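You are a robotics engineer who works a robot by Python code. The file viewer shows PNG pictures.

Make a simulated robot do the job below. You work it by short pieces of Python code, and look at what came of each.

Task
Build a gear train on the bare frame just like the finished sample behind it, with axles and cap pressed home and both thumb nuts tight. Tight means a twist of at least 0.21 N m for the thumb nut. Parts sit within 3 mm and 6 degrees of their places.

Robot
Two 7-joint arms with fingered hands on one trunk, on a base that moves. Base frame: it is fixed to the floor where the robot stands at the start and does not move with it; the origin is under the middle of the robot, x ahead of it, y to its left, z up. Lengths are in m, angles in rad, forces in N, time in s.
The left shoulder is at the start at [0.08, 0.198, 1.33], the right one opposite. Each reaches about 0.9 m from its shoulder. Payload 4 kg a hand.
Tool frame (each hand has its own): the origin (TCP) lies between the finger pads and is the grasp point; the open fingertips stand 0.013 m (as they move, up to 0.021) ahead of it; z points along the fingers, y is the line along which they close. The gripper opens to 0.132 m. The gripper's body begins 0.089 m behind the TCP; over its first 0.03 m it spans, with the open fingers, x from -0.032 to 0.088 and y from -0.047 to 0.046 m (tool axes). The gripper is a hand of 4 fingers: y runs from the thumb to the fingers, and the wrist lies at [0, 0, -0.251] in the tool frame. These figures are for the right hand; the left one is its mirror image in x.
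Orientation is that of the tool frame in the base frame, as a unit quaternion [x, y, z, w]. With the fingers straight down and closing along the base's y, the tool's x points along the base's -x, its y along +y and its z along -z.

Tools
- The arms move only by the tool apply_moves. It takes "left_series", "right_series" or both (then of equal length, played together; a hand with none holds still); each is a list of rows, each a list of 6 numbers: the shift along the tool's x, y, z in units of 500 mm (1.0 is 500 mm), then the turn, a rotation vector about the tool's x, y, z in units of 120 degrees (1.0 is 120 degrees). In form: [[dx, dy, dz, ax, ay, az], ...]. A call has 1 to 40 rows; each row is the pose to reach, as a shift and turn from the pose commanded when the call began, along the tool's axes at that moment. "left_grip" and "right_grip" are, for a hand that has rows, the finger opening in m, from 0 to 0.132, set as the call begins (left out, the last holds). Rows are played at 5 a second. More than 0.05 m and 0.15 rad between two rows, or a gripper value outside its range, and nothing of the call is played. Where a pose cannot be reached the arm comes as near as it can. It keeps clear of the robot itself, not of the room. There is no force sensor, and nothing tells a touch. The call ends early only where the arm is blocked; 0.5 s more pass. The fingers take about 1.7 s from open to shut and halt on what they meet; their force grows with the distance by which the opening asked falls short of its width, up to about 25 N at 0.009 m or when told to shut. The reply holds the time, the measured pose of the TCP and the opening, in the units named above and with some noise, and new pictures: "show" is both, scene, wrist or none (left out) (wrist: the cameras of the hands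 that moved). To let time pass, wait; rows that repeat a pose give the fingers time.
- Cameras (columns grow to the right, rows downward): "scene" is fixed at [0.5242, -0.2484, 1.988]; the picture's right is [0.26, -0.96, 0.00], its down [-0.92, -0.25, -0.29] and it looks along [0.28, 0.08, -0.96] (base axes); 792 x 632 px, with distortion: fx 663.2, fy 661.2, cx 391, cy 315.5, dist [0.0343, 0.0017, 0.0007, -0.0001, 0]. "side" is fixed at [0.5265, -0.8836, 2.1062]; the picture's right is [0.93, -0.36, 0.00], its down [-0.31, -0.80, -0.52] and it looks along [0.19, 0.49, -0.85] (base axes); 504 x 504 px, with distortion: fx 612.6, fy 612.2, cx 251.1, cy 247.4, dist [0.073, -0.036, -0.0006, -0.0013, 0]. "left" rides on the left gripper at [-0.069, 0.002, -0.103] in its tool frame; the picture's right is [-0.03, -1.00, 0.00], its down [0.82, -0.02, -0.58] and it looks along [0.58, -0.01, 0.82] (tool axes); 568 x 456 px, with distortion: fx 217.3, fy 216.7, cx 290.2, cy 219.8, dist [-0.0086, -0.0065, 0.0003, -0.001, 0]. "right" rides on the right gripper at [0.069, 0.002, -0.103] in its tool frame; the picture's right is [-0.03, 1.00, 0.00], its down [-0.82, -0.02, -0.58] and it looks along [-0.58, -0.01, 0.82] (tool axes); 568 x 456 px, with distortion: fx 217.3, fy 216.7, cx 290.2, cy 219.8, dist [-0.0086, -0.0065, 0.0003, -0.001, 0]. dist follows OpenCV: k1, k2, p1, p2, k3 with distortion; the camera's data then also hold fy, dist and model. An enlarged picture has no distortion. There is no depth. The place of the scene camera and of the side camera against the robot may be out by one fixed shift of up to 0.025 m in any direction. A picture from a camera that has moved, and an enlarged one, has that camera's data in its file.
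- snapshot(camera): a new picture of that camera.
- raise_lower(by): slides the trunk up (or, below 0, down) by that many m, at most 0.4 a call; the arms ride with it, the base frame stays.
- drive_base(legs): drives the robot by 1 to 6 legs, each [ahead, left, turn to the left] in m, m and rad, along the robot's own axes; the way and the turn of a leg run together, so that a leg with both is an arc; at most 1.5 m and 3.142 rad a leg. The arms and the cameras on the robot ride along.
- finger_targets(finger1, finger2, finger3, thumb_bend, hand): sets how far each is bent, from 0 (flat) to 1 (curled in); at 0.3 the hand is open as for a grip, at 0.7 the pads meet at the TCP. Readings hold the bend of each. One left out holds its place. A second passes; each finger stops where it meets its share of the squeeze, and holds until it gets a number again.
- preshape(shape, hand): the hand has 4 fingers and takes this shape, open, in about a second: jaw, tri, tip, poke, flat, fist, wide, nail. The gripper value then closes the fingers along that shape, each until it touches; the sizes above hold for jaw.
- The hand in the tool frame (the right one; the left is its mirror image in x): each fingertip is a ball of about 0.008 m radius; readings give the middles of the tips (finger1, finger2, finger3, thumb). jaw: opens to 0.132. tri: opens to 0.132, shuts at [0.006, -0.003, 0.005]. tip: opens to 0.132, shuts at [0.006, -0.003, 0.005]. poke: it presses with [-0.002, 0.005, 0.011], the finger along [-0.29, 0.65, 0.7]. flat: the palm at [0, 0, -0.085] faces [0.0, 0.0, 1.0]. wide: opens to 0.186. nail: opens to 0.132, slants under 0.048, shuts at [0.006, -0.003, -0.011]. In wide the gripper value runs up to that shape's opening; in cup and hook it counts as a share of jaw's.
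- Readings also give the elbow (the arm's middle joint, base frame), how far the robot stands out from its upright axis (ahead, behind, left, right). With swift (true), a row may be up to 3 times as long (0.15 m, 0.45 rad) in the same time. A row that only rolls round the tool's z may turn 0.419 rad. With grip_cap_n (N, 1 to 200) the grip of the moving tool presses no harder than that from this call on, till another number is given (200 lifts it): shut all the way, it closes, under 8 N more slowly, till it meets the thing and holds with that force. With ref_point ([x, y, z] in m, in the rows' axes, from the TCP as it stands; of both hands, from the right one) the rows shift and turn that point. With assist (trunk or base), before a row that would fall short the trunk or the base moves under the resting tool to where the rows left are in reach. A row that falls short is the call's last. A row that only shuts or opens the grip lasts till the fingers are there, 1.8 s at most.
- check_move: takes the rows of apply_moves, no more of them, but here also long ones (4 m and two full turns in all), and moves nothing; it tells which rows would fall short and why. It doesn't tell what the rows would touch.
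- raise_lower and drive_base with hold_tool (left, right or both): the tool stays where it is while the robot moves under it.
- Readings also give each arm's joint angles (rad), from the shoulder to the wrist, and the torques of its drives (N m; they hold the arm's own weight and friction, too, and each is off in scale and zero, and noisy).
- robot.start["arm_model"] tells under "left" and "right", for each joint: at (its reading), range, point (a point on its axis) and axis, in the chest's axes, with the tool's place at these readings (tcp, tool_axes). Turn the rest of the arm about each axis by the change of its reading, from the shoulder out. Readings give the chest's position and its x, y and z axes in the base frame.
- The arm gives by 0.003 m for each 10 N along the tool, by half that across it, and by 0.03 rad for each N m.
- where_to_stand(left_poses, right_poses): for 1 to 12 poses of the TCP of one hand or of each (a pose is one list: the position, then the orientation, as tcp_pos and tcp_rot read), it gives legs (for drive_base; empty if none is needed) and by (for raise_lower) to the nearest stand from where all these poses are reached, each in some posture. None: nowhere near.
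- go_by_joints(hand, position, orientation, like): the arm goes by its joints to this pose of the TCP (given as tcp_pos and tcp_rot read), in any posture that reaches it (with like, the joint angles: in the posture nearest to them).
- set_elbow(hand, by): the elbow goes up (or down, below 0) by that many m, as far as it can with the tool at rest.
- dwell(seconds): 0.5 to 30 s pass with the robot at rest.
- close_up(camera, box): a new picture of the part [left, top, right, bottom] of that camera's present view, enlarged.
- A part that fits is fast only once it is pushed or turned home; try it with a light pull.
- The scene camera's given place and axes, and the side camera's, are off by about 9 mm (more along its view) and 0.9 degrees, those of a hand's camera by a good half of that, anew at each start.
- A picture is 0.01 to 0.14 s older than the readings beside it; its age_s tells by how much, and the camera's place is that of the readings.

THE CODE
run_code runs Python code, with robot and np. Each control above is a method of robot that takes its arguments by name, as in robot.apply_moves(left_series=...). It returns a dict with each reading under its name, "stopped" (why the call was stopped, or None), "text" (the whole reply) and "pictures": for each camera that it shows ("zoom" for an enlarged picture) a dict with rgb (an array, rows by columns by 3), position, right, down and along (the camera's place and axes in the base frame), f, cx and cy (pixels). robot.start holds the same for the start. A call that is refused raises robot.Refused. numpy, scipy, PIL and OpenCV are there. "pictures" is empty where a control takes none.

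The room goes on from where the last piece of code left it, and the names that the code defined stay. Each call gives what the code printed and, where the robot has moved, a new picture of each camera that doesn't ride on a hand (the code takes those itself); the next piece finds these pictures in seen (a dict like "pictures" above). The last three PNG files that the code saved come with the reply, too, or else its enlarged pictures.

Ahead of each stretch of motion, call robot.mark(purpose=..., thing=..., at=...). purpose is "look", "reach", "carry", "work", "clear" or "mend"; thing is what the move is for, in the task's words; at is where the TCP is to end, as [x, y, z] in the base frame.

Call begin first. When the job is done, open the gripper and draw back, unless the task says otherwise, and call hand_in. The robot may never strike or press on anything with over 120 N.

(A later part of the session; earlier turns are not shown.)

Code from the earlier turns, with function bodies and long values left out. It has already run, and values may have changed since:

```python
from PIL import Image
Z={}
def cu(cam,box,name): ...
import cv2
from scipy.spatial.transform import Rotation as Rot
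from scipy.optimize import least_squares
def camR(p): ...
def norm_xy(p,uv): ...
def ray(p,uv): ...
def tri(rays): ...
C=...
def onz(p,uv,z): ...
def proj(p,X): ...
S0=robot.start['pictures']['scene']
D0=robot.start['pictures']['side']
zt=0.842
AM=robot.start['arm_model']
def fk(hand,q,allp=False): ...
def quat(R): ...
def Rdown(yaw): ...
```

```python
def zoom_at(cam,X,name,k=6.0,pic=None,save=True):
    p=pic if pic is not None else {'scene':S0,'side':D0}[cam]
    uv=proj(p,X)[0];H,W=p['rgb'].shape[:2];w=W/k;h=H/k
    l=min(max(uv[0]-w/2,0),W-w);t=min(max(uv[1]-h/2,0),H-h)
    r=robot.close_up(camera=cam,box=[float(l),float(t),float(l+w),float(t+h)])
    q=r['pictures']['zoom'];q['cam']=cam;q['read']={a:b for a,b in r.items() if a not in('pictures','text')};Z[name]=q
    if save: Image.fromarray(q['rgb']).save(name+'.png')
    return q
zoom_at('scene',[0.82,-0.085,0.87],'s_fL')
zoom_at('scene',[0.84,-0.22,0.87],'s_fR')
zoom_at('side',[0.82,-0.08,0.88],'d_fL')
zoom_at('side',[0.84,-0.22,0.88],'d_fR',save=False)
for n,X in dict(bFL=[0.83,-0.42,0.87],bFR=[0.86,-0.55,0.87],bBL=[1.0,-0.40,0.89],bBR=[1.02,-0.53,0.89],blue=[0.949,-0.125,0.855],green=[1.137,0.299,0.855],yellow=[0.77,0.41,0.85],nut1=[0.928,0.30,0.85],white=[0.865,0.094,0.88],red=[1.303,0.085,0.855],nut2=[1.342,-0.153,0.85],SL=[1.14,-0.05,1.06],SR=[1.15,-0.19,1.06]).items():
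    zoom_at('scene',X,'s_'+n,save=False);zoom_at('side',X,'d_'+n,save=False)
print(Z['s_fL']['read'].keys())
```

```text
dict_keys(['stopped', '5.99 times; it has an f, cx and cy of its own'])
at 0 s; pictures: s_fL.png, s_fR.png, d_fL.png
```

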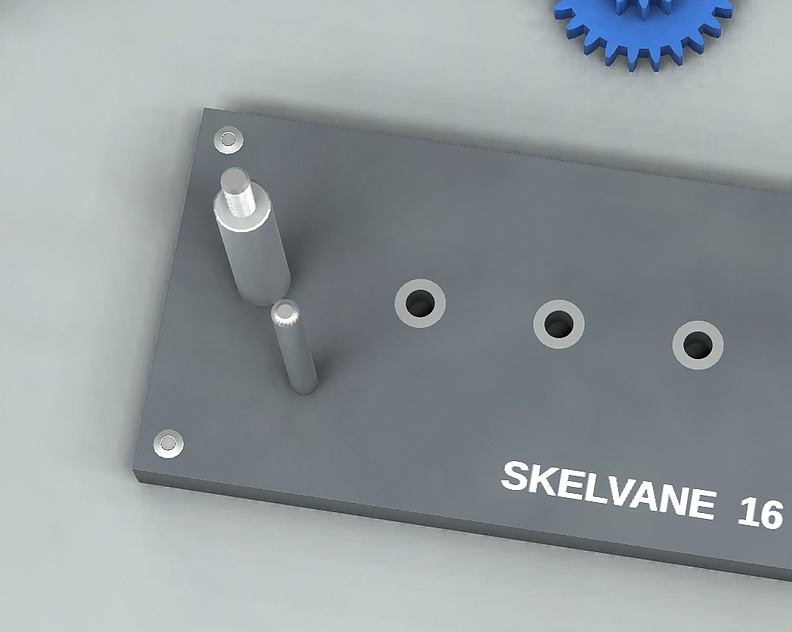

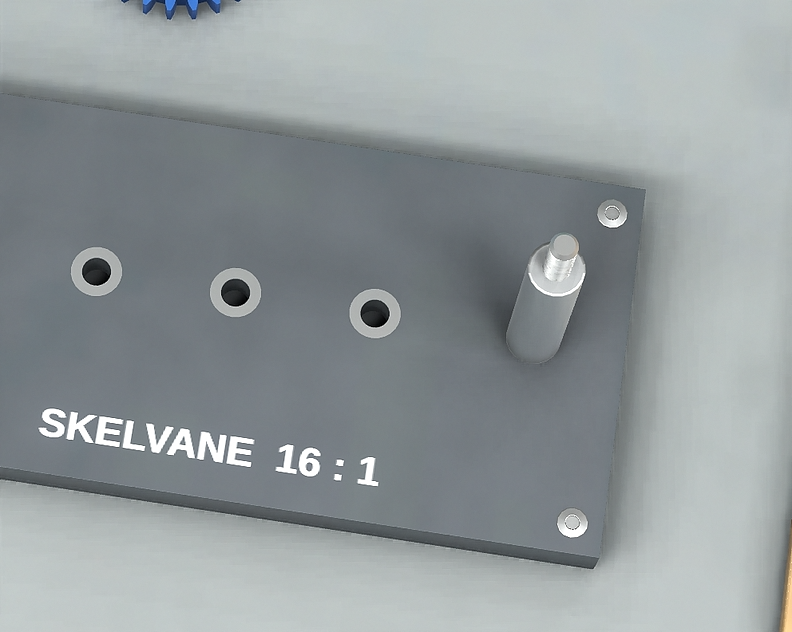

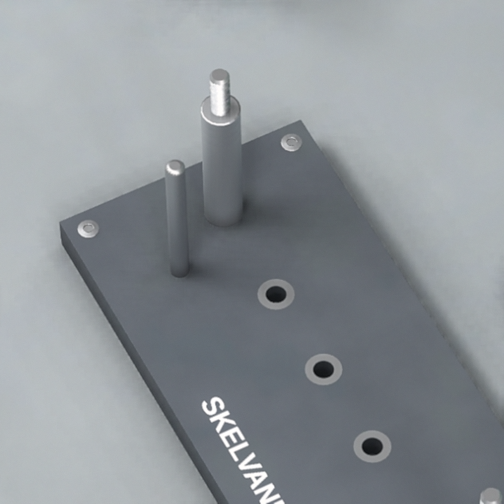

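```python
from scipy import ndimage as ndi
def samp(img,uv):
    return np.stack([ndi.map_coordinates(img[...,c],[uv[...,1],uv[...,0]],order=1,mode='nearest') for c in range(3)],-1)
def circ(Xc,r,n=72,a0=0,a1=2*np.pi):
    a=np.linspace(a0,a1,n,endpoint=False);return np.array(Xc)+r*np.c_[np.cos(a),np.sin(a),0*a]
def fitcirc(p,Xc,r,search=0.0015,fixr=False,a0=0,a1=2*np.pi,iters=3,sig=0.8):
    img=ndi.gaussian_filter(p['rgb'].astype(float),(sig,sig,0));Xc=np.array(Xc,float)
    a=np.linspace(a0,a1,72,endpoint=False);D=np.c_[np.cos(a),np.sin(a),0*a]
    for it in range(iters):
        s=np.linspace(-search,search,61)
        P=Xc+D[:,None,:]*(r+s)[None,:,None];uv=proj(p,P.reshape(-1,3)).reshape(72,61,2)
        I=samp(img,uv);g=np.linalg.norm(np.gradient(I,axis=1),axis=2);g=ndi.gaussian_filter1d(g,1.5,axis=1)
        k=g[:,2:-2].argmax(1)+2;w=g[np.arange(72),k];w=np.clip(w/np.median(w),0,1)
        E=P[np.arange(72),k][:,:2]
        f=lambda v:w*(np.linalg.norm(E-v[:2],axis=1)-(r if fixr else v[2]))*1000
        o=least_squares(f,[Xc[0],Xc[1],r],loss='cauchy',f_scale=0.12)
        Xc[:2]=o.x[:2]
        if not fixr:r=o.x[2]
        search=max(search*0.6,0.0006)
    return Xc,r,np.median(np.abs(o.fun))
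def tile(items,name,size=200,ncol=6):
    ims=[]
    for p,uv,half,curves,lab in items:
        M=np.array([[size/(2*half),0,size/2-uv[0]*size/(2*half)],[0,size/(2*half),size/2-uv[1]*size/(2*half)]])
        im=cv2.warpAffine(np.ascontiguousarray(p['rgb']),M,(size,size),flags=cv2.INTER_CUBIC)
        for c in curves:
            q=c@M[:,:2].T+M[:,2]
            for t in q: cv2.circle(im,(int(round(t[0]*16)),int(round(t[1]*16))),10,(255,0,255),-1,cv2.LINE_AA,4)
        cv2.putText(im,lab,(2,12),cv2.FONT_HERSHEY_SIMPLEX,0.45,(0,255,255),1,cv2.LINE_AA);ims.append(im)
    while len(ims)%ncol: ims.append(np.zeros_like(ims[0]))
    Image.fromarray(np.vstack([np.hstack(ims[i:i+ncol]) for i in range(0,len(ims),ncol)])).save(name+'.png')
X0={k:tri([ray(Z[a],(u,w)) for a,u,w in v])[0] for k,v in C.items()}
rad=dict(f_s=0.0044,b_s=0.0044,S_s=0.0044,h=0.0075,pos=0.004,pin=0.004,blu=0.0043,gre=0.0043,yel=0.0043,nut=0.0043,whi=0.0043,br=0.0047,s=0.0045,S_nut=0.0045)
def getr(k):
    for n in (5,3,2,1):
        if k[:n] in rad: return rad[k[:n]]
names={'s':[n for n in Z if n.startswith('s_') and Z[n].get('cam')],'d':[n for n in Z if n.startswith('d_') and Z[n].get('cam')]}
OBS={};items=[]
for k,v in C.items():
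    r=getr(k)
    if r is None or k=='pin':continue
    for a,u,w in v:
        Xa=onz(Z[a],(u,w),X0[k][2])
        best=min(names[a[0]],key=lambda n:np.abs((proj(Z[n],Xa)[0]/np.array(Z[n]['rgb'].shape[1::-1]))-0.5).max())
        p=Z[best];Xf,rf,e=fitcirc(p,Xa,r)
        uv=proj(p,Xf)[0]
        if not(10<uv[0]<p['rgb'].shape[1]-10 and 10<uv[1]<p['rgb'].shape[0]-10):
            p=Z[a];best=a;Xf,rf,e=fitcirc(p,Xa,r);uv=proj(p,Xf)[0]
        OBS[(k,a[0])]=(best,uv,rf,e)
        items.append((p,uv,p['f']*0.011/np.linalg.norm(Xf-p['position']),[proj(p,circ(Xf,rf,24))],f'{k} {rf*2000:.1f}'))
tile(items,'fit',size=130,ncol=10)
```

```text
at 0 s; pictures: fit.png
```

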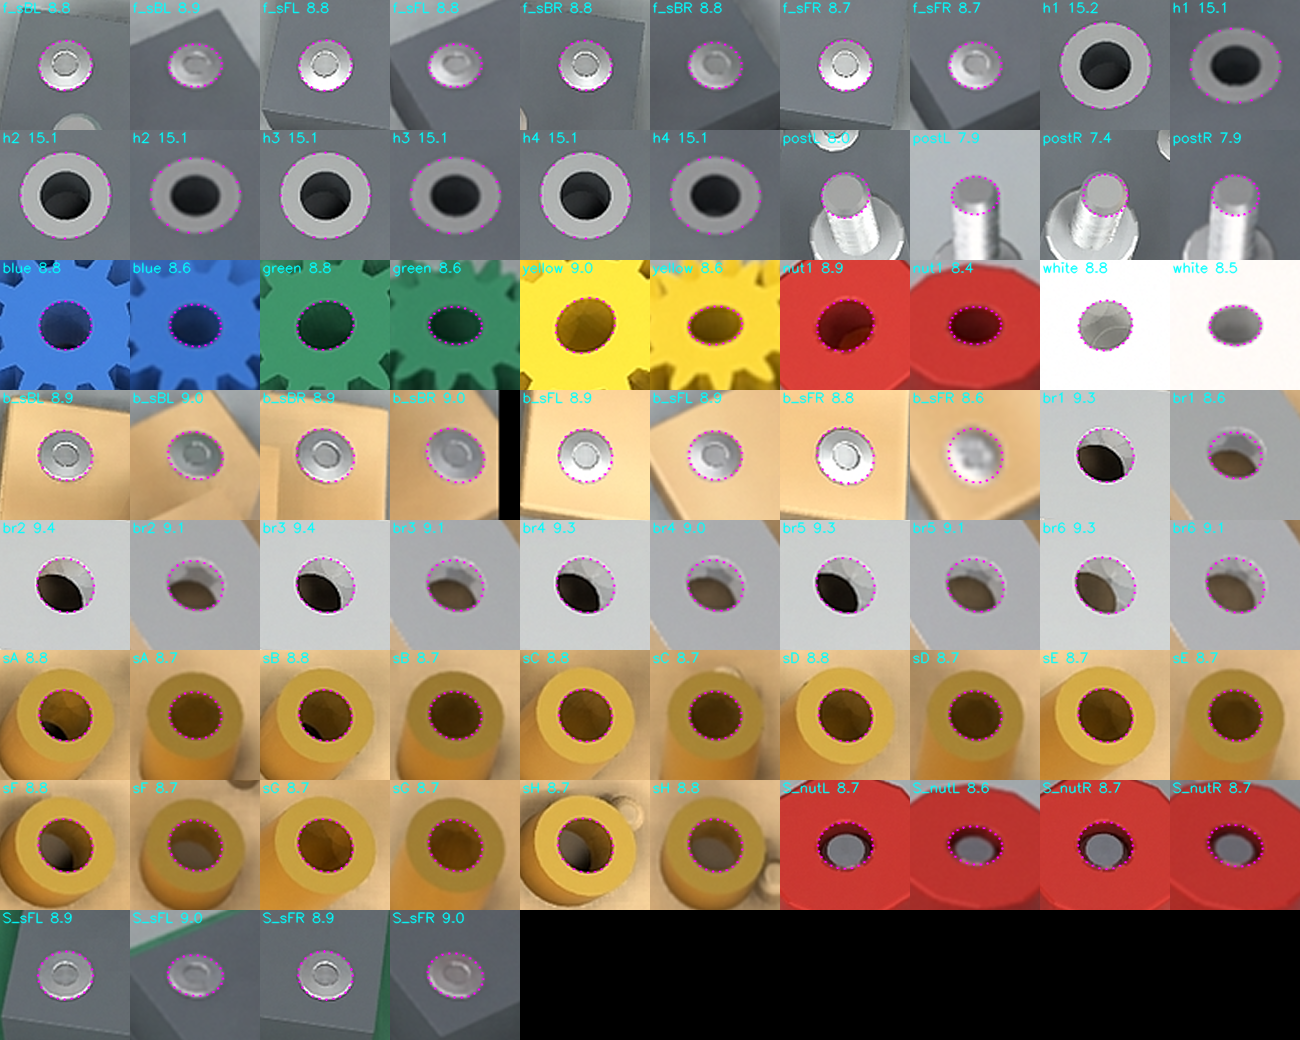

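```python
def corr(p,c):
    q=dict(p);R=Rot.from_rotvec(c[3:6]).as_matrix()@camR(p)
    q['position']=np.array(p['position'])+c[:3];q['right'],q['down'],q['along']=R.T;return q
keys=sorted({k for k,_ in OBS})
groups=[['f_sBL','f_sFL','f_sBR','f_sFR'],['h1','h2','h3','h4'],['postL','postR'],['blue','green','yellow'],['b_sBL','b_sBR','b_sFL','b_sFR'],['br%d'%i for i in range(1,7)],['sA','sB'],['sC','sG'],['sD','sE'],['sF','sH'],['S_nutL','S_nutR'],['S_sFL','S_sFR']]
NX={(k,c):norm_xy(Z[v[0]],v[1]) for (k,c),v in OBS.items()}
def res(v):
    cs={'s':corr(S0,v[:6]),'d':corr(D0,v[6:12])};Rs={c:camR(cs[c]) for c in cs};P=dict(zip(keys,v[12:].reshape(-1,3)));r=[]
    for (k,c),n in NX.items():
        q=(P[k]-cs[c]['position'])@Rs[c];r+=list((q[:2]/q[2]-n)/0.0001)
    for g in groups:
        z=np.array([P[k][2] for k in g]);r+=list((z-z.mean())/0.00005)
    d=lambda a,b:np.linalg.norm(P[a]-P[b])
    r+=[(d('f_sFL','f_sFR')-d('S_sFL','S_sFR'))/0.0001,(d('postL','postR')-d('S_nutL','S_nutR'))/0.0002]
    r+=list(v[:3]/0.006)+list(v[3:6]/0.01)+list(v[6:9]/0.006)+list(v[9:12]/0.01)
    return np.array(r)
o=least_squares(res,np.r_[np.zeros(12),np.concatenate([X0[k] for k in keys])],loss='soft_l1',x_scale=0.001)
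print(o.x[:12],np.sqrt(np.mean(o.fun**2)))
P1=dict(zip(keys,o.x[12:].reshape(-1,3)));cS=o.x[:6];cD=o.x[6:12]
for k in keys:print(k,P1[k])
d=lambda a,b:np.linalg.norm(P1[a]-P1[b])*1000
print(d('h1','h4')/3,d('br2','br5')/3,d('br1','br6'),d('postL','postR'),d('f_sFL','f_sFR'),d('f_sFL','f_sBL'),d('b_sFL','b_sFR'),d('b_sFL','b_sBL'))
```

```text
[-0.0058 -0.0004 -0.0013 -0.0102 -0.0115 -0.0025  0.0058  0.0004  0.0013  0.001   0.0015 -0.0056] 0.30567859422480853
S_nutL [ 1.1396 -0.024   1.1262]
S_nutR [ 1.1633 -0.2372  1.1262]
S_sFL [ 1.0854 -0.012   1.0344]
S_sFR [ 1.113  -0.2608  1.0344]
b_sBL [ 1.0556 -0.3411  0.8769]
b_sBR [ 1.0842 -0.5979  0.8769]
b_sFL [ 0.7791 -0.3719  0.8769]
b_sFR [ 0.8078 -0.6285  0.8769]
blue [ 0.9485 -0.1396  0.8878]
br1 [ 0.9542 -0.3745  0.8961]
br2 [ 0.9594 -0.4204  0.8961]
br3 [ 0.9639 -0.4609  0.8961]
br4 [ 0.9684 -0.5014  0.8961]
br5 [ 0.9729 -0.5419  0.8961]
br6 [ 0.978  -0.5878  0.8961]
f_sBL [ 0.8625 -0.0368  0.8848]
f_sBR [ 0.8903 -0.2856  0.8848]
f_sFL [ 0.7698 -0.0472  0.8848]
f_sFR [ 0.7975 -0.296   0.8848]
green [1.1352 0.2758 0.8878]
h1 [ 0.8292 -0.105   0.8848]
h2 [ 0.8337 -0.1454  0.8848]
h3 [ 0.8382 -0.186   0.8848]
h4 [ 0.8428 -0.2265  0.8848]
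nut1 [0.9279 0.274  0.8837]
postL [ 0.8239 -0.0592  0.9743]
postR [ 0.8475 -0.2726  0.9743]
sA [ 0.8562 -0.3849  0.8964]
sB [ 0.8774 -0.4286  0.8964]
sC [ 0.8032 -0.4227  0.9063]
sD [ 0.8196 -0.4674  0.9162]
sE [ 0.8263 -0.5267  0.9162]
sF [ 0.8703 -0.5313  0.8863]
sG [ 0.8965 -0.5644  0.9063]
sH [ 0.825  -0.5791  0.8863]
white [0.8657 0.074  0.9304]
yellow [0.7723 0.3749 0.8878]
40.74125382408091 40.74370279783479 214.57150745540784 214.71674406762176 250.32568377959856 93.3245597890825 258.19228029082757 278.2184450124625
at 0 s; pictures: none, as the robot has not moved
```

```python
def ik(hand,P,R,q0,wreg=0.002):
    lo,hi=np.array(AM[hand]['range']).T
    def f(q):
        p,r=fk(hand,q);return np.r_[p-P,0.2*Rot.from_matrix(r@R.T).as_rotvec(),wreg*(q-q0)*0.1]
    o=least_squares(f,np.clip(q0,lo+0.011,hi-0.011),bounds=(lo+0.01,hi-0.01))
    return o.x,np.linalg.norm(o.fun[:6])
# planar reach map: wrist relative to the shoulder, range of forearm elevation
q2,q3,q4=np.meshgrid(np.linspace(-1.14,2.15,150),np.linspace(-0.44,1.65,120),np.linspace(0.04,2.55,140),indexing='ij')
def seg(a,x,z):return x*np.cos(a)-z*np.sin(a),x*np.sin(a)+z*np.cos(a)
a=seg(q2,0,-0.168);b=seg(q2+q3,0.036,-0.168);c=seg(q2+q3+q4,-0.036,-0.305)
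r=a[0]+b[0]+c[0];z=a[1]+b[1]+c[1];bend=q2+q3+q4;ok=(bend<np.radians(117))&(bend>0)
for dz in [0,-0.05,-0.1,-0.15,-0.2,-0.25,-0.3,-0.35]:
    m=ok&(np.abs(z-dz)<0.004);print(dz,r[m].min().round(3),r[m].max().round(3))
# other measures, in the adjusted cameras
def Zc(n): return corr(Z[n],cS if n[0]=='s' else cD)
for k in ['ax1','ax2','ax3','ax4','pin','S_cap','S_a1','S_a2','S_a3','S_a4']:
    X,e=tri([ray(Zc(a),(u,w)) for a,u,w in C[k]]);P1[k]=X;print(k,X,round(e[0]*2000,1))
for n in ['s_bBL','s_bFR','d_bBR']:Image.fromarray(Z[n]['rgb']).save(n+'.png')
```

```text
0 0.462 0.647
-0.05 0.422 0.645
-0.1 0.241 0.64
-0.15 0.078 0.63
-0.2 0.053 0.616
-0.25 0.011 0.598
-0.3 -0.077 0.575
-0.35 -0.139 0.546
ax1 [ 1.0352 -0.3836  0.9683] 1.2
ax2 [ 1.0421 -0.4431  0.9673] 0.7
ax3 [ 1.0488 -0.5022  0.9677] 0.9
ax4 [ 1.055  -0.5611  0.9679] 0.4
pin [ 0.7976 -0.0795  0.9547] 0.2
S_cap [ 1.1125 -0.0449  1.1106] 0.3
S_a1 [ 1.1441 -0.0703  1.1141] 0.3
S_a2 [ 1.149  -0.1105  1.1136] 0.2
S_a3 [ 1.154  -0.1509  1.1131] 0.0
S_a4 [ 1.1577 -0.1915  1.1141] 0.2
at 0 s; pictures: s_bBL.png, s_bFR.png, d_bBR.png
```

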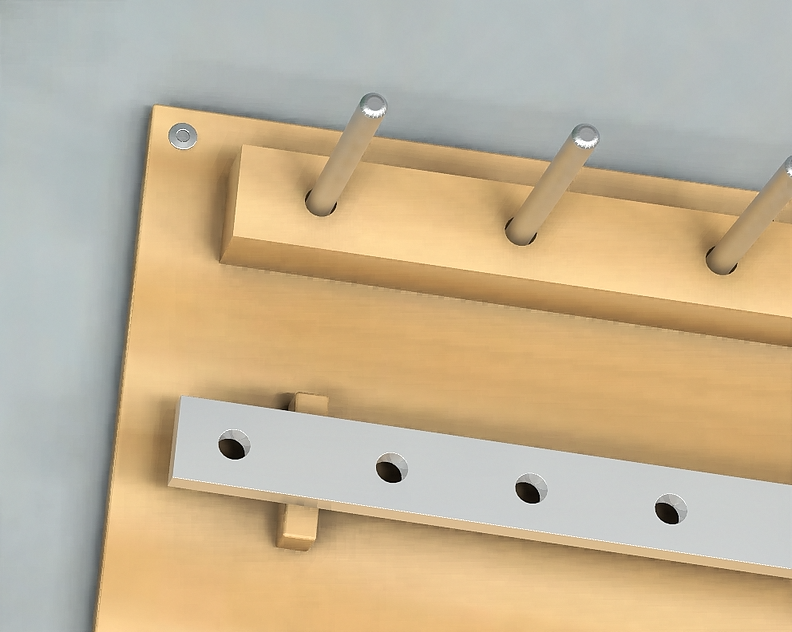

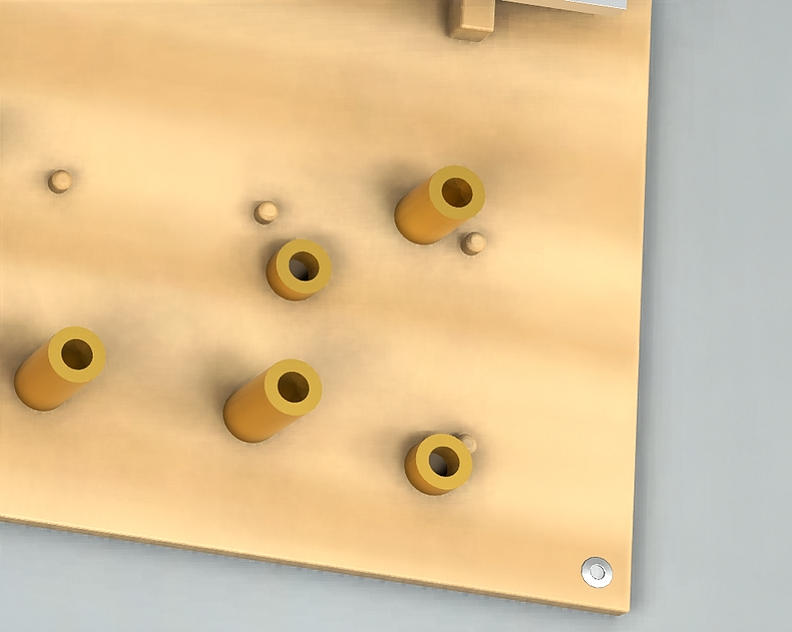

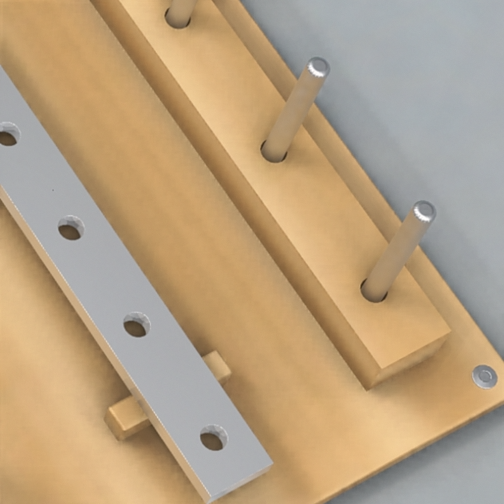

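```python
LOG=[];ST=dict(robot.start)
def upd(r,show=True):
    ST.update({k:v for k,v in r.items() if k!='pictures'});LOG.append({k:v for k,v in r.items() if k!='pictures'})
    if r.get('stopped'):print('STOPPED:',r['stopped'])
    return r
robot.mark(purpose='reach',thing='first axle',at=[0.875,-0.477,1.077])
r=upd(robot.raise_lower(by=0.09))
r=upd(robot.drive_base(legs=[[0.49,-0.11,0.0]]));print(r['text'])
def snap(cam,name,save=True):
    r=robot.snapshot(camera=cam);p=r['pictures'][cam];p['cam']=cam;Z[name]=p;p['t']=ST['time']
    if save:Image.fromarray(p['rgb']).resize((p['rgb'].shape[1]*2,p['rgb'].shape[0]*2),Image.LANCZOS).save(name+'.png') if cam in('left','right') else Image.fromarray(p['rgb']).save(name+'.png')
    return p
p=snap('right','r1');print({a:b for a,b in p.items() if a!='rgb'});p=snap('left','l1');print({a:b for a,b in p.items() if a!='rgb'})
```

```text
time: 5.5
left_tcp_pos: [0.8814, -0.1208, 1.077]
left_tcp_rot: [0.0, 1.0, 0.0, -0.002]
left_grip_width: 0.1318
left_shape: jaw
left_bend: [0.3, 0.3, 0.3, 0.3]
left_fingertips: [[-0.0187, 0.0747, 0.0046], [0.0182, 0.0745, 0.005], [0.0174, -0.0737, 0.0047], [-0.0176, -0.0741, 0.0045]]
left_joint angles: [-0.595, -0.499, 1.569, 0.979, 1.883, 2.82, -2.232]
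left_joint torques: [-1.28, 6.36, 12.02, 5.03, -0.06, 0.02, 0.05]
left_elbow: [0.6413, 0.0397, 1.2199]
right_tcp_pos: [0.8761, -0.4753, 1.077]
right_tcp_rot: [0.0, 1.0, 0.001, -0.001]
right_grip_width: 0.1319
right_shape: jaw
right_bend: [0.3, 0.3, 0.3, 0.3]
right_fingertips: [[0.0184, 0.0739, 0.0053], [-0.0176, 0.0745, 0.0052], [-0.018, -0.0738, 0.0051], [0.018, -0.0744, 0.0052]]
right_joint angles: [0.508, -0.639, 1.618, 1.077, 1.861, 2.845, -0.218]
right_joint torques: [-0.12, 5.81, 12.15, 6.68, 0.0, 0.0, -0.03]
right_elbow: [0.6246, -0.3366, 1.2192]
trunk travel left (down, up): [-0.826, 0.014]
robot x, y, heading: [0.4943, -0.1115, -0.003]
stands out: [0.485, 0.275, 0.321, 0.449]
chest position: [0.4952, -0.1114, 1.4174]
chest axes: [[1.0, 0.0004, -0.0025], [-0.0004, 1.0, 0.0012], [0.0025, -0.0012, 1.0]]
{'position': array([ 0.8069, -0.4745,  1.18  ]), 'right': array([0.0248, 0.9997, 0.0013]), 'down': array([ 0.8177, -0.021 ,  0.5753]), 'along': array([ 0.5752, -0.0132, -0.8179]), 'f': 217.3, 'cx': 290.2, 'cy': 219.8, 'fy': 216.7, 'dist': array([-0.0086, -0.0065,  0.0003, -0.001 ,  0.    ]), 'model': 'radial', 'age_s': 0.045, 'cam': 'right', 't': 5.5}
{'position': array([ 0.9499, -0.1191,  1.18  ]), 'right': array([ 0.0269, -0.9997, -0.0008]), 'down': array([-0.8139, -0.0224,  0.5806]), 'along': array([-0.5803, -0.0151, -0.8142]), 'f': 217.3, 'cx': 290.2, 'cy': 219.8, 'fy': 216.7, 'dist': array([-0.0086, -0.0065,  0.0003, -0.001 ,  0.    ]), 'model': 'radial', 'age_s': 0.027, 'cam': 'left', 't': 5.5}
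at 6 s; pictures: scene, side, r1.png, l1.png
```

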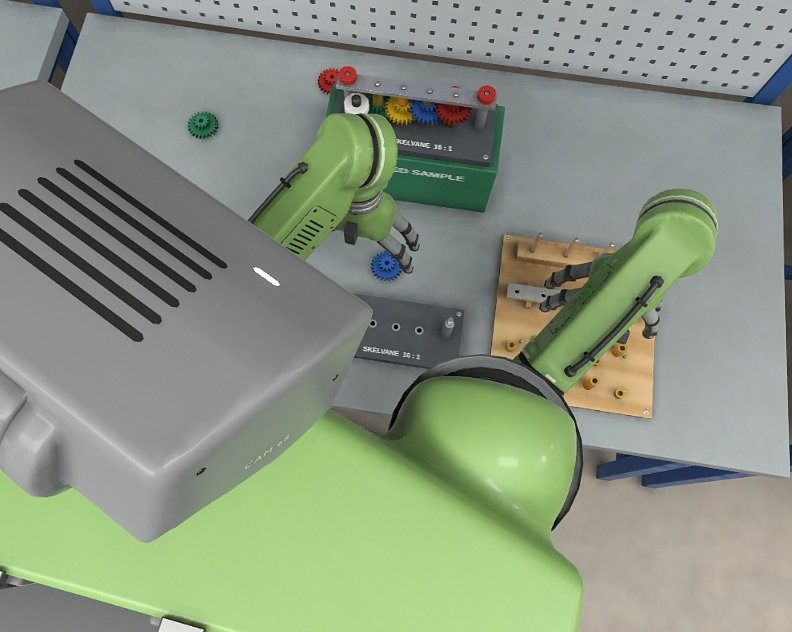

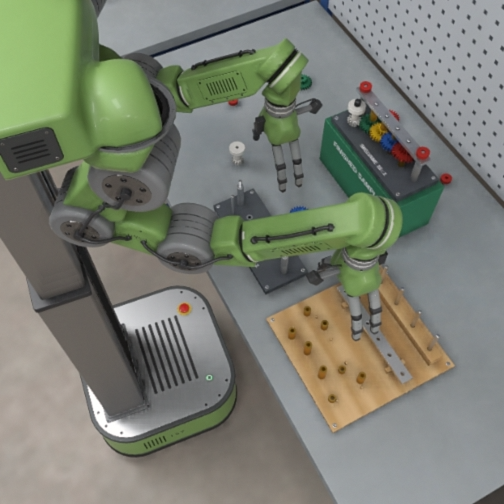

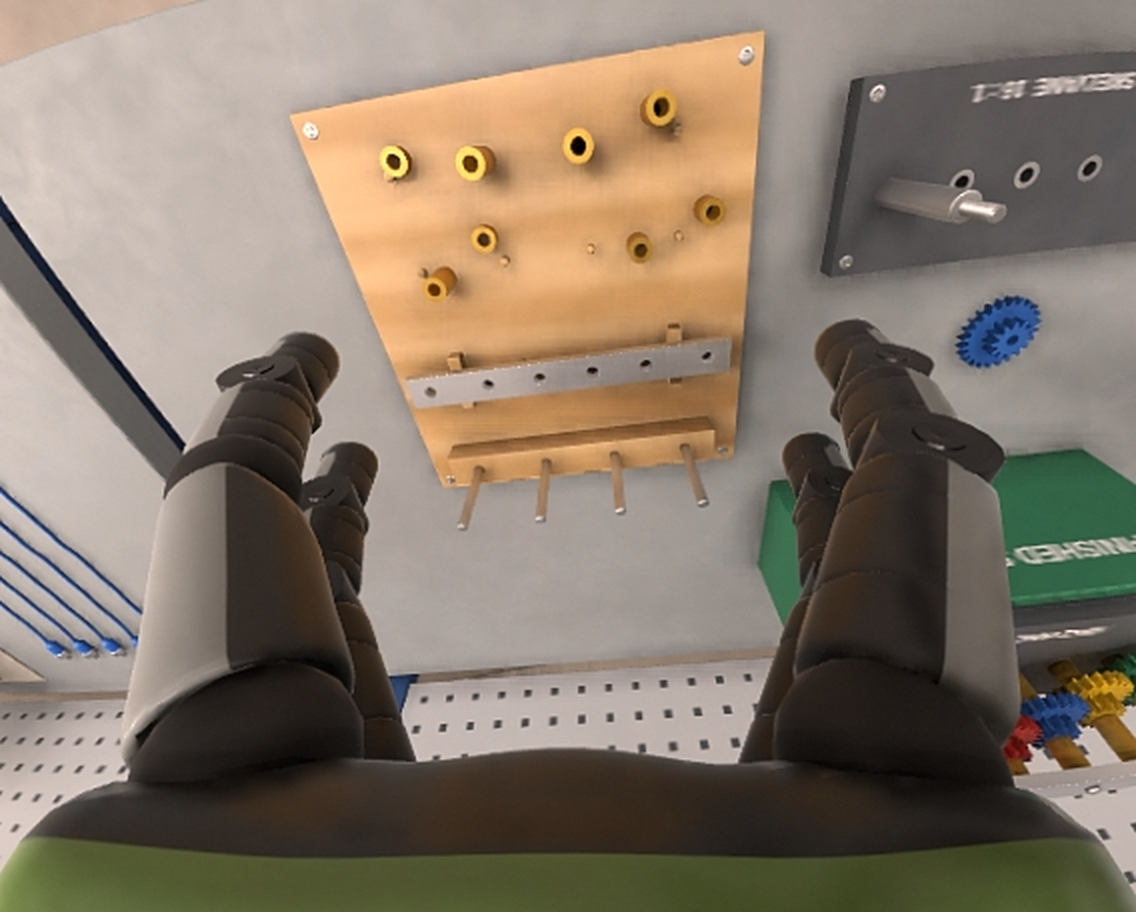

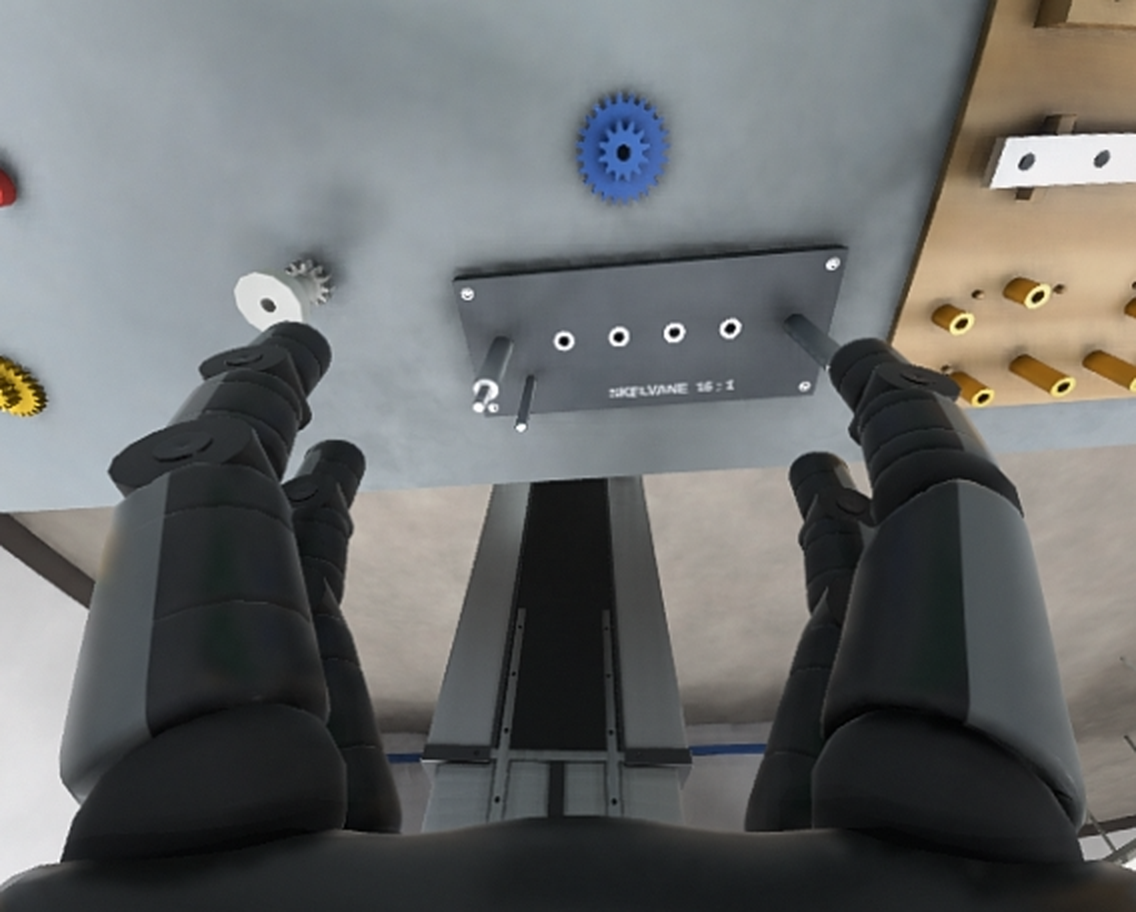

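```python
seeds={'r1':dict(b_sFR=(310,131),b_sFL=(747,54),b_sBR=(451,480),b_sBL=(723,450),sH=(395,161),sE=(470,163),sD=(578,145),sC=(661,107),sF=(484,238),sG=(434,289),sB=(641,249),sA=(713,210),br6=(430,391),br5=(488,384),br4=(540,377),br3=(592,370),br2=(645,363),br1=(708,355),f_sFR=(877,93),f_sBR=(845,262),h3=(1026,175),h2=(1089,167),blue=(1011,340)),
'l1':dict(blue=(623,152),white=(267,305),f_sBL=(467,294),f_sBR=(832,263),f_sFR=(804,386),h1=(564,341),h2=(618,337),h3=(674,332),h4=(730,328),br1=(1026,161),br2=(1102,158),sA=(960,322),sB=(1038,295),sC=(982,396),sD=(1062,385))}
# observation store: (feature, camera, view) -> (given position, given R, normalised xy, sigma)
OB={}
for (k,c),v in OBS.items():
    p=Z[v[0]];OB[(k,{'s':'scene','d':'side'}[c],c+'0')]=(np.array(p['position']),camR(p),NX[(k,c)],0.0001)
for n,dd in seeds.items():
    p=Z[n]
    for k,uv in dd.items():OB[(k,p['cam'],n)]=(np.array(p['position']),camR(p),norm_xy(p,(np.array(uv)+0.5)/2-0.5),0.002)
CAL={c:np.zeros(6) for c in['scene','side','left','right']};PW=dict(P1)
def cpose(pos,R,c):  # correction in the camera's own axes
    return pos+R@c[:3],R@Rot.from_rotvec(c[3:]).as_matrix()
def cc(p,cam=None):
    q=dict(p);pos,R=cpose(np.array(p['position']),camR(p),CAL[cam or p['cam']]);q['position']=pos;q['right'],q['down'],q['along']=R.T;return q
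for n,p in Z.items():
    if 'cam' not in p:p['cam']={'s':'scene','d':'side','r':'right'}[n[0]]
S0['cam']='scene';D0['cam']='side'
VIEWC={}
def bundle(vs=(0.00015,0.0003),verbose=True):
    ks=sorted({k for k,_,_ in OB});cams=list(CAL);views=sorted({v for _,c,v in OB if c in('left','right')})
    L=list(OB.items());ki=np.array([ks.index(a[0]) for a,_ in L]);ci=np.array([cams.index(a[1]) for a,_ in L]);vi=np.array([views.index(a[2]) if a[2] in views else len(views) for a,_ in L])
    pos=np.array([b[0] for _,b in L]);Rg=np.array([b[1] for _,b in L]);nx=np.array([b[2] for _,b in L]);sg=np.array([b[3] for _,b in L])
    n1=27;n2=n1+6*len(views);Rs,Rd=camR(S0),camR(D0)
    gi=[[ks.index(k) for k in g if k in ks] for g in groups];gi=[g for g in gi if len(g)>1]
    def res(v):
        c=v[:24].reshape(4,6);sh=v[24:27];vc=np.vstack([v[n1:n2].reshape(-1,6),np.zeros(6)]);P=v[n2:].reshape(-1,3)
        cv=c[ci]+vc[vi];q=np.einsum('nji,nj->ni',Rg,P[ki]-pos)-cv[:,:3];q=Rot.from_rotvec(-cv[:,3:]).apply(q)
        r=[((q[:,:2]/q[:,2:]-nx)/sg[:,None]).ravel()]
        r[0]=np.sign(r[0])*np.sqrt(2*4*(np.sqrt(1+r[0]**2/4)-1))
        for g in gi:r.append((P[g,2]-P[g,2].mean())/0.00005)
        r+=[(c[0,:3]-Rs.T@sh)/[0.005,0.005,0.012],(c[1,:3]-Rd.T@sh)/[0.005,0.005,0.012],sh/0.012,c[:2,3:].ravel()/0.01,c[2:,:3].ravel()/0.004,c[2:,3:].ravel()/0.006,vc[:-1,:3].ravel()/vs[0],vc[:-1,3:].ravel()/vs[1]]
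        return np.concatenate(r)
    v0=np.concatenate([CAL[c] for c in cams]+[np.zeros(3)]+[VIEWC.get(v,np.zeros(6)) for v in views]+[PW[k] for k in ks])
    o=least_squares(res,v0,x_scale=0.001,method='lm')
    for i,c in enumerate(cams):CAL[c]=o.x[6*i:6*i+6]
    for i,v in enumerate(views):VIEWC[v]=o.x[n1+6*i:n1+6*i+6]
    for i,k in enumerate(ks):PW[k]=o.x[n2+3*i:n2+3*i+3]
    cov=np.sqrt(np.diag(np.linalg.inv(o.jac.T@o.jac)));rr=o.fun[:2*len(L)].reshape(-1,2)
    if verbose:
        for i,c in enumerate(cams):print(c,CAL[c]*1000,'+-',cov[6*i:6*i+6].round(5)*1000)
        print('rms',np.sqrt((rr**2).mean()),'worst',[(L[i][0],rr[i].round(1)) for i in np.argsort(-np.abs(rr).max(1))[:5]])
        print('h1',PW['h1'],cov[n2+3*ks.index('h1'):][:3]*1000,'pitch',np.linalg.norm(PW['h1']-PW['h4'])/3)
    return o
bundle()
def observe(cam,view,feats,k=4.0,sig=0.0004,search=0.0015,show=True):
    p0=Z[view];tiles=[];items=[]
    for f in feats:
        X=PW[f];u0=proj(cc(p0),X)[0]
        if not(8<u0[0]<560 and 8<u0[1]<448):continue
        q=None
        for t in tiles:
            uv=proj(cc(t),X)[0];m=t['f']*0.011/np.linalg.norm(X-t['position'])
            if m<uv[0]<568-m and m<uv[1]<450-m:q=t;break
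        if q is None:q=zoom_at(cam,X,view+'_'+f,k=k,pic=cc(p0),save=False);tiles.append(q)
        qc=cc(q);Xf,rf,e=fitcirc(qc,X,RAD[f],search=search);uv=proj(qc,Xf)[0]
        good=abs(rf-RAD[f])<0.0003 and e<0.12
        if good:OB[(f,cam,view)]=(np.array(q['position']),camR(q),norm_xy(q,uv),sig)
        else:OB.pop((f,cam,view),None)
        items.append((q,uv,q['f']*0.011/np.linalg.norm(Xf-q['position']),[proj(qc,circ(Xf,rf,24))],f'{f} {rf*2000:.1f} {"" if good else "BAD"}'))
    if show:tile(items,'fit_'+view,size=130,ncol=10)
RAD={k:getr(k) for k in keys};RAD.update({k:0.00435 for k in keys if k[0]=='s'});RAD.update({k:0.00465 for k in keys if k[:2]=='br'})
observe('right','r1',list(seeds['r1']));observe('left','l1',list(seeds['l1']))
bundle()
```

```text
scene [ 0.8146 17.6556  4.74    7.9122 13.1656 -0.7553] +- [3.36 3.21 7.89 1.18 1.33 3.24]
side [-0.3435 11.1864  0.5104  0.174   1.5669  6.3145] +- [ 3.87  3.12 10.23  0.81  1.95  2.94]
left [ 0.7018 -1.1029  2.32    3.6355 -4.1245 -0.3485] +- [3.22 2.97 2.84 3.24 2.65 3.  ]
right [ 1.3802  3.0474 -2.038  -1.3443  1.3344  1.0354] +- [3.17 2.89 2.83 2.73 2.41 2.95]
rms 0.4671674937008599 worst [(('br1', 'right', 'r1'), array([-0.8,  1.8])), (('sA', 'right', 'r1'), array([-0.2,  1.6])), (('br2', 'right', 'r1'), array([0.8, 1.5])), (('b_sBR', 'right', 'r1'), array([-0.5, -1.4])), (('sH', 'right', 'r1'), array([-1.3, -0.4]))]
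h1 [ 0.8219 -0.1088  0.8686] [2.9548 3.3021 4.1018] pitch 0.041022926457145566
scene [ 0.6273 16.7596  4.4008  7.8143 13.2625 -0.0931] +- [3.3  3.11 7.87 1.06 1.25 3.21]
side [-0.0679 10.9003  0.0592  0.2868  1.7829  6.9249] +- [ 3.79  3.06 10.2   0.7   1.9   2.9 ]
left [ 0.6435 -0.1941  2.1137 10.131  -5.901  -3.0075] +- [3.2  2.93 2.81 1.59 2.08 2.79]
right [ 1.3258  3.0975 -1.1072  1.1425  0.5567  1.6972] +- [3.15 2.85 2.8  1.04 2.03 2.78]
rms 0.2965692935546003 worst [(('br1', 'side', 'd0'), array([ 0.3, -1.2])), (('postR', 'side', 'd0'), array([-0.7,  0.9])), (('postR', 'scene', 's0'), array([-0.2, -0.9])), (('b_sFR', 'scene', 's0'), array([-0.7,  0.9])), (('br1', 'scene', 's0'), array([0.3, 0.8]))]
h1 [ 0.8228 -0.1085  0.8685] [2.8881 3.2627 4.0611] pitch 0.0410370348008018
at 6 s; pictures: fit_r1.png, fit_l1.png
```

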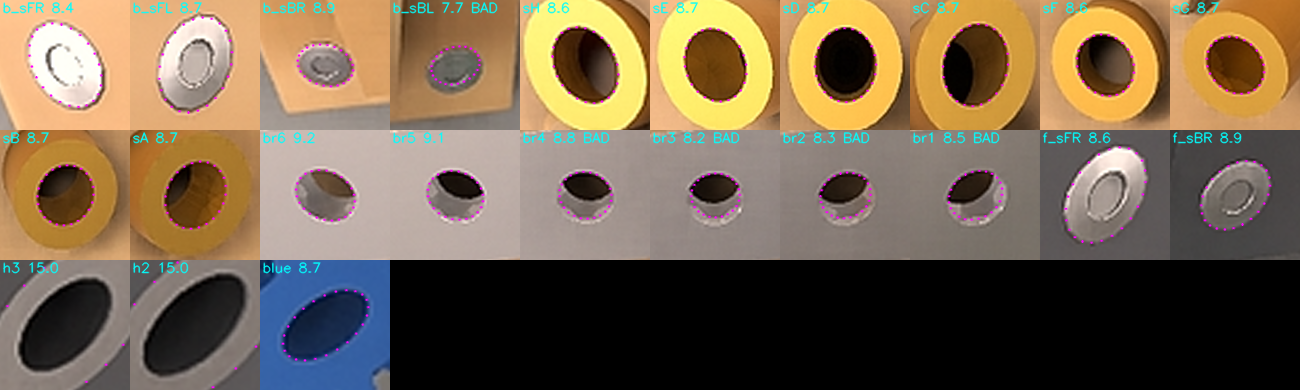

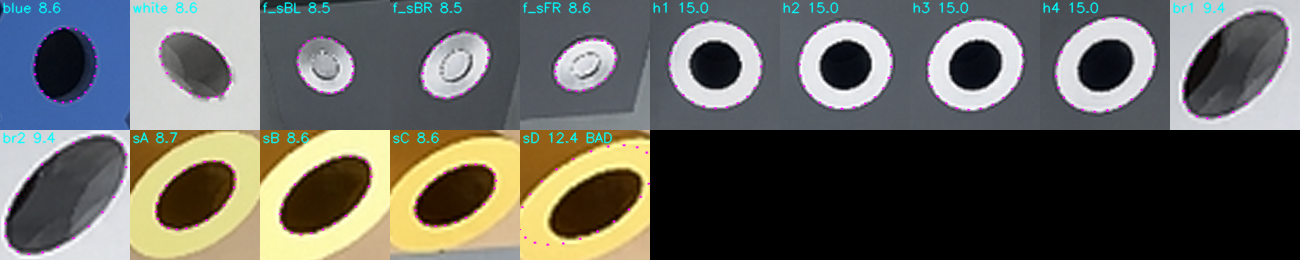

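```python
r=upd(robot.preshape(shape='tip',hand='right'))
for k in r:
    if k.startswith('right'):print(k,r[k])
snap('right','r2')
for k in ['ax1','ax2','ax3','ax4','pin','S_cap','S_a1','S_a2','S_a3','S_a4']:
    X,e=tri([ray(cc(Z[a]),(u,w)) for a,u,w in C[k]]);PW[k]=X
for k in sorted(PW):print(k,PW[k])
```

```text
right_tcp_pos [0.8743, -0.4753, 1.0771]
right_tcp_rot [0.0, 1.0, 0.001, -0.001]
right_grip_width 0.1319
right_shape tip
right_bend [0.3, 0.3, 0.3, 0.3]
right_fingertips [[0.0184, 0.0739, 0.0053], [-0.0176, 0.0745, 0.0052], [-0.018, -0.0738, 0.0051], [0.018, -0.0744, 0.0052]]
right_joint angles [0.508, -0.641, 1.618, 1.079, 1.861, 2.845, -0.218]
right_joint torques [-0.46, 5.88, 12.03, 6.39, 0.0, -0.02, 0.0]
right_elbow [0.6246, -0.3366, 1.2192]
S_a1 [ 1.1401 -0.0739  1.0995]
S_a2 [ 1.1451 -0.1145  1.0989]
S_a3 [ 1.15   -0.1551  1.0984]
S_a4 [ 1.1537 -0.1961  1.0994]
S_cap [ 1.1084 -0.0483  1.0959]
S_nutL [ 1.1357 -0.0273  1.1116]
S_nutR [ 1.1593 -0.2421  1.1116]
S_sFL [ 1.0811 -0.0152  1.0191]
S_sFR [ 1.1086 -0.2658  1.0191]
ax1 [ 1.03   -0.3894  0.9526]
ax2 [ 1.0369 -0.4494  0.9515]
ax3 [ 1.0435 -0.5089  0.9519]
ax4 [ 1.0498 -0.5682  0.9522]
b_sBL [ 1.0506 -0.3466  0.8605]
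b_sBR [ 1.0791 -0.6053  0.8605]
b_sFL [ 0.7721 -0.3774  0.8605]
b_sFR [ 0.8005 -0.636   0.8605]
blue [ 0.9429 -0.1435  0.8715]
br1 [ 0.9484 -0.3802  0.8799]
br2 [ 0.9535 -0.4264  0.8799]
br3 [ 0.958  -0.4672  0.8799]
br4 [ 0.9625 -0.508   0.8799]
br5 [ 0.967  -0.5488  0.8799]
br6 [ 0.9721 -0.5951  0.8799]
f_sBL [ 0.8564 -0.0398  0.8686]
f_sBR [ 0.8841 -0.2905  0.8685]
f_sFL [ 0.763  -0.0502  0.8686]
f_sFR [ 0.7906 -0.3009  0.8685]
green [1.1314 0.2747 0.8715]
h1 [ 0.8228 -0.1085  0.8685]
h2 [ 0.8272 -0.1492  0.8685]
h3 [ 0.8318 -0.19    0.8685]
h4 [ 0.8363 -0.2308  0.8685]
nut1 [0.9226 0.2732 0.8674]
pin [ 0.791  -0.0827  0.9389]
postL [ 0.8176 -0.0623  0.9586]
postR [ 0.8411 -0.2774  0.9586]
sA [ 0.8497 -0.3905  0.8801]
sB [ 0.871  -0.4345  0.8801]
sC [ 0.7962 -0.4286  0.8902]
sD [ 0.8127 -0.4736  0.9001]
sE [ 0.8193 -0.5333  0.9001]
sF [ 0.8637 -0.5381  0.87  ]
sG [ 0.89   -0.5714  0.8901]
sH [ 0.8179 -0.5861  0.87  ]
white [0.8599 0.0719 0.9143]
yellow [0.7661 0.3751 0.8715]
at 6 s; pictures: scene, side, r2.png
```

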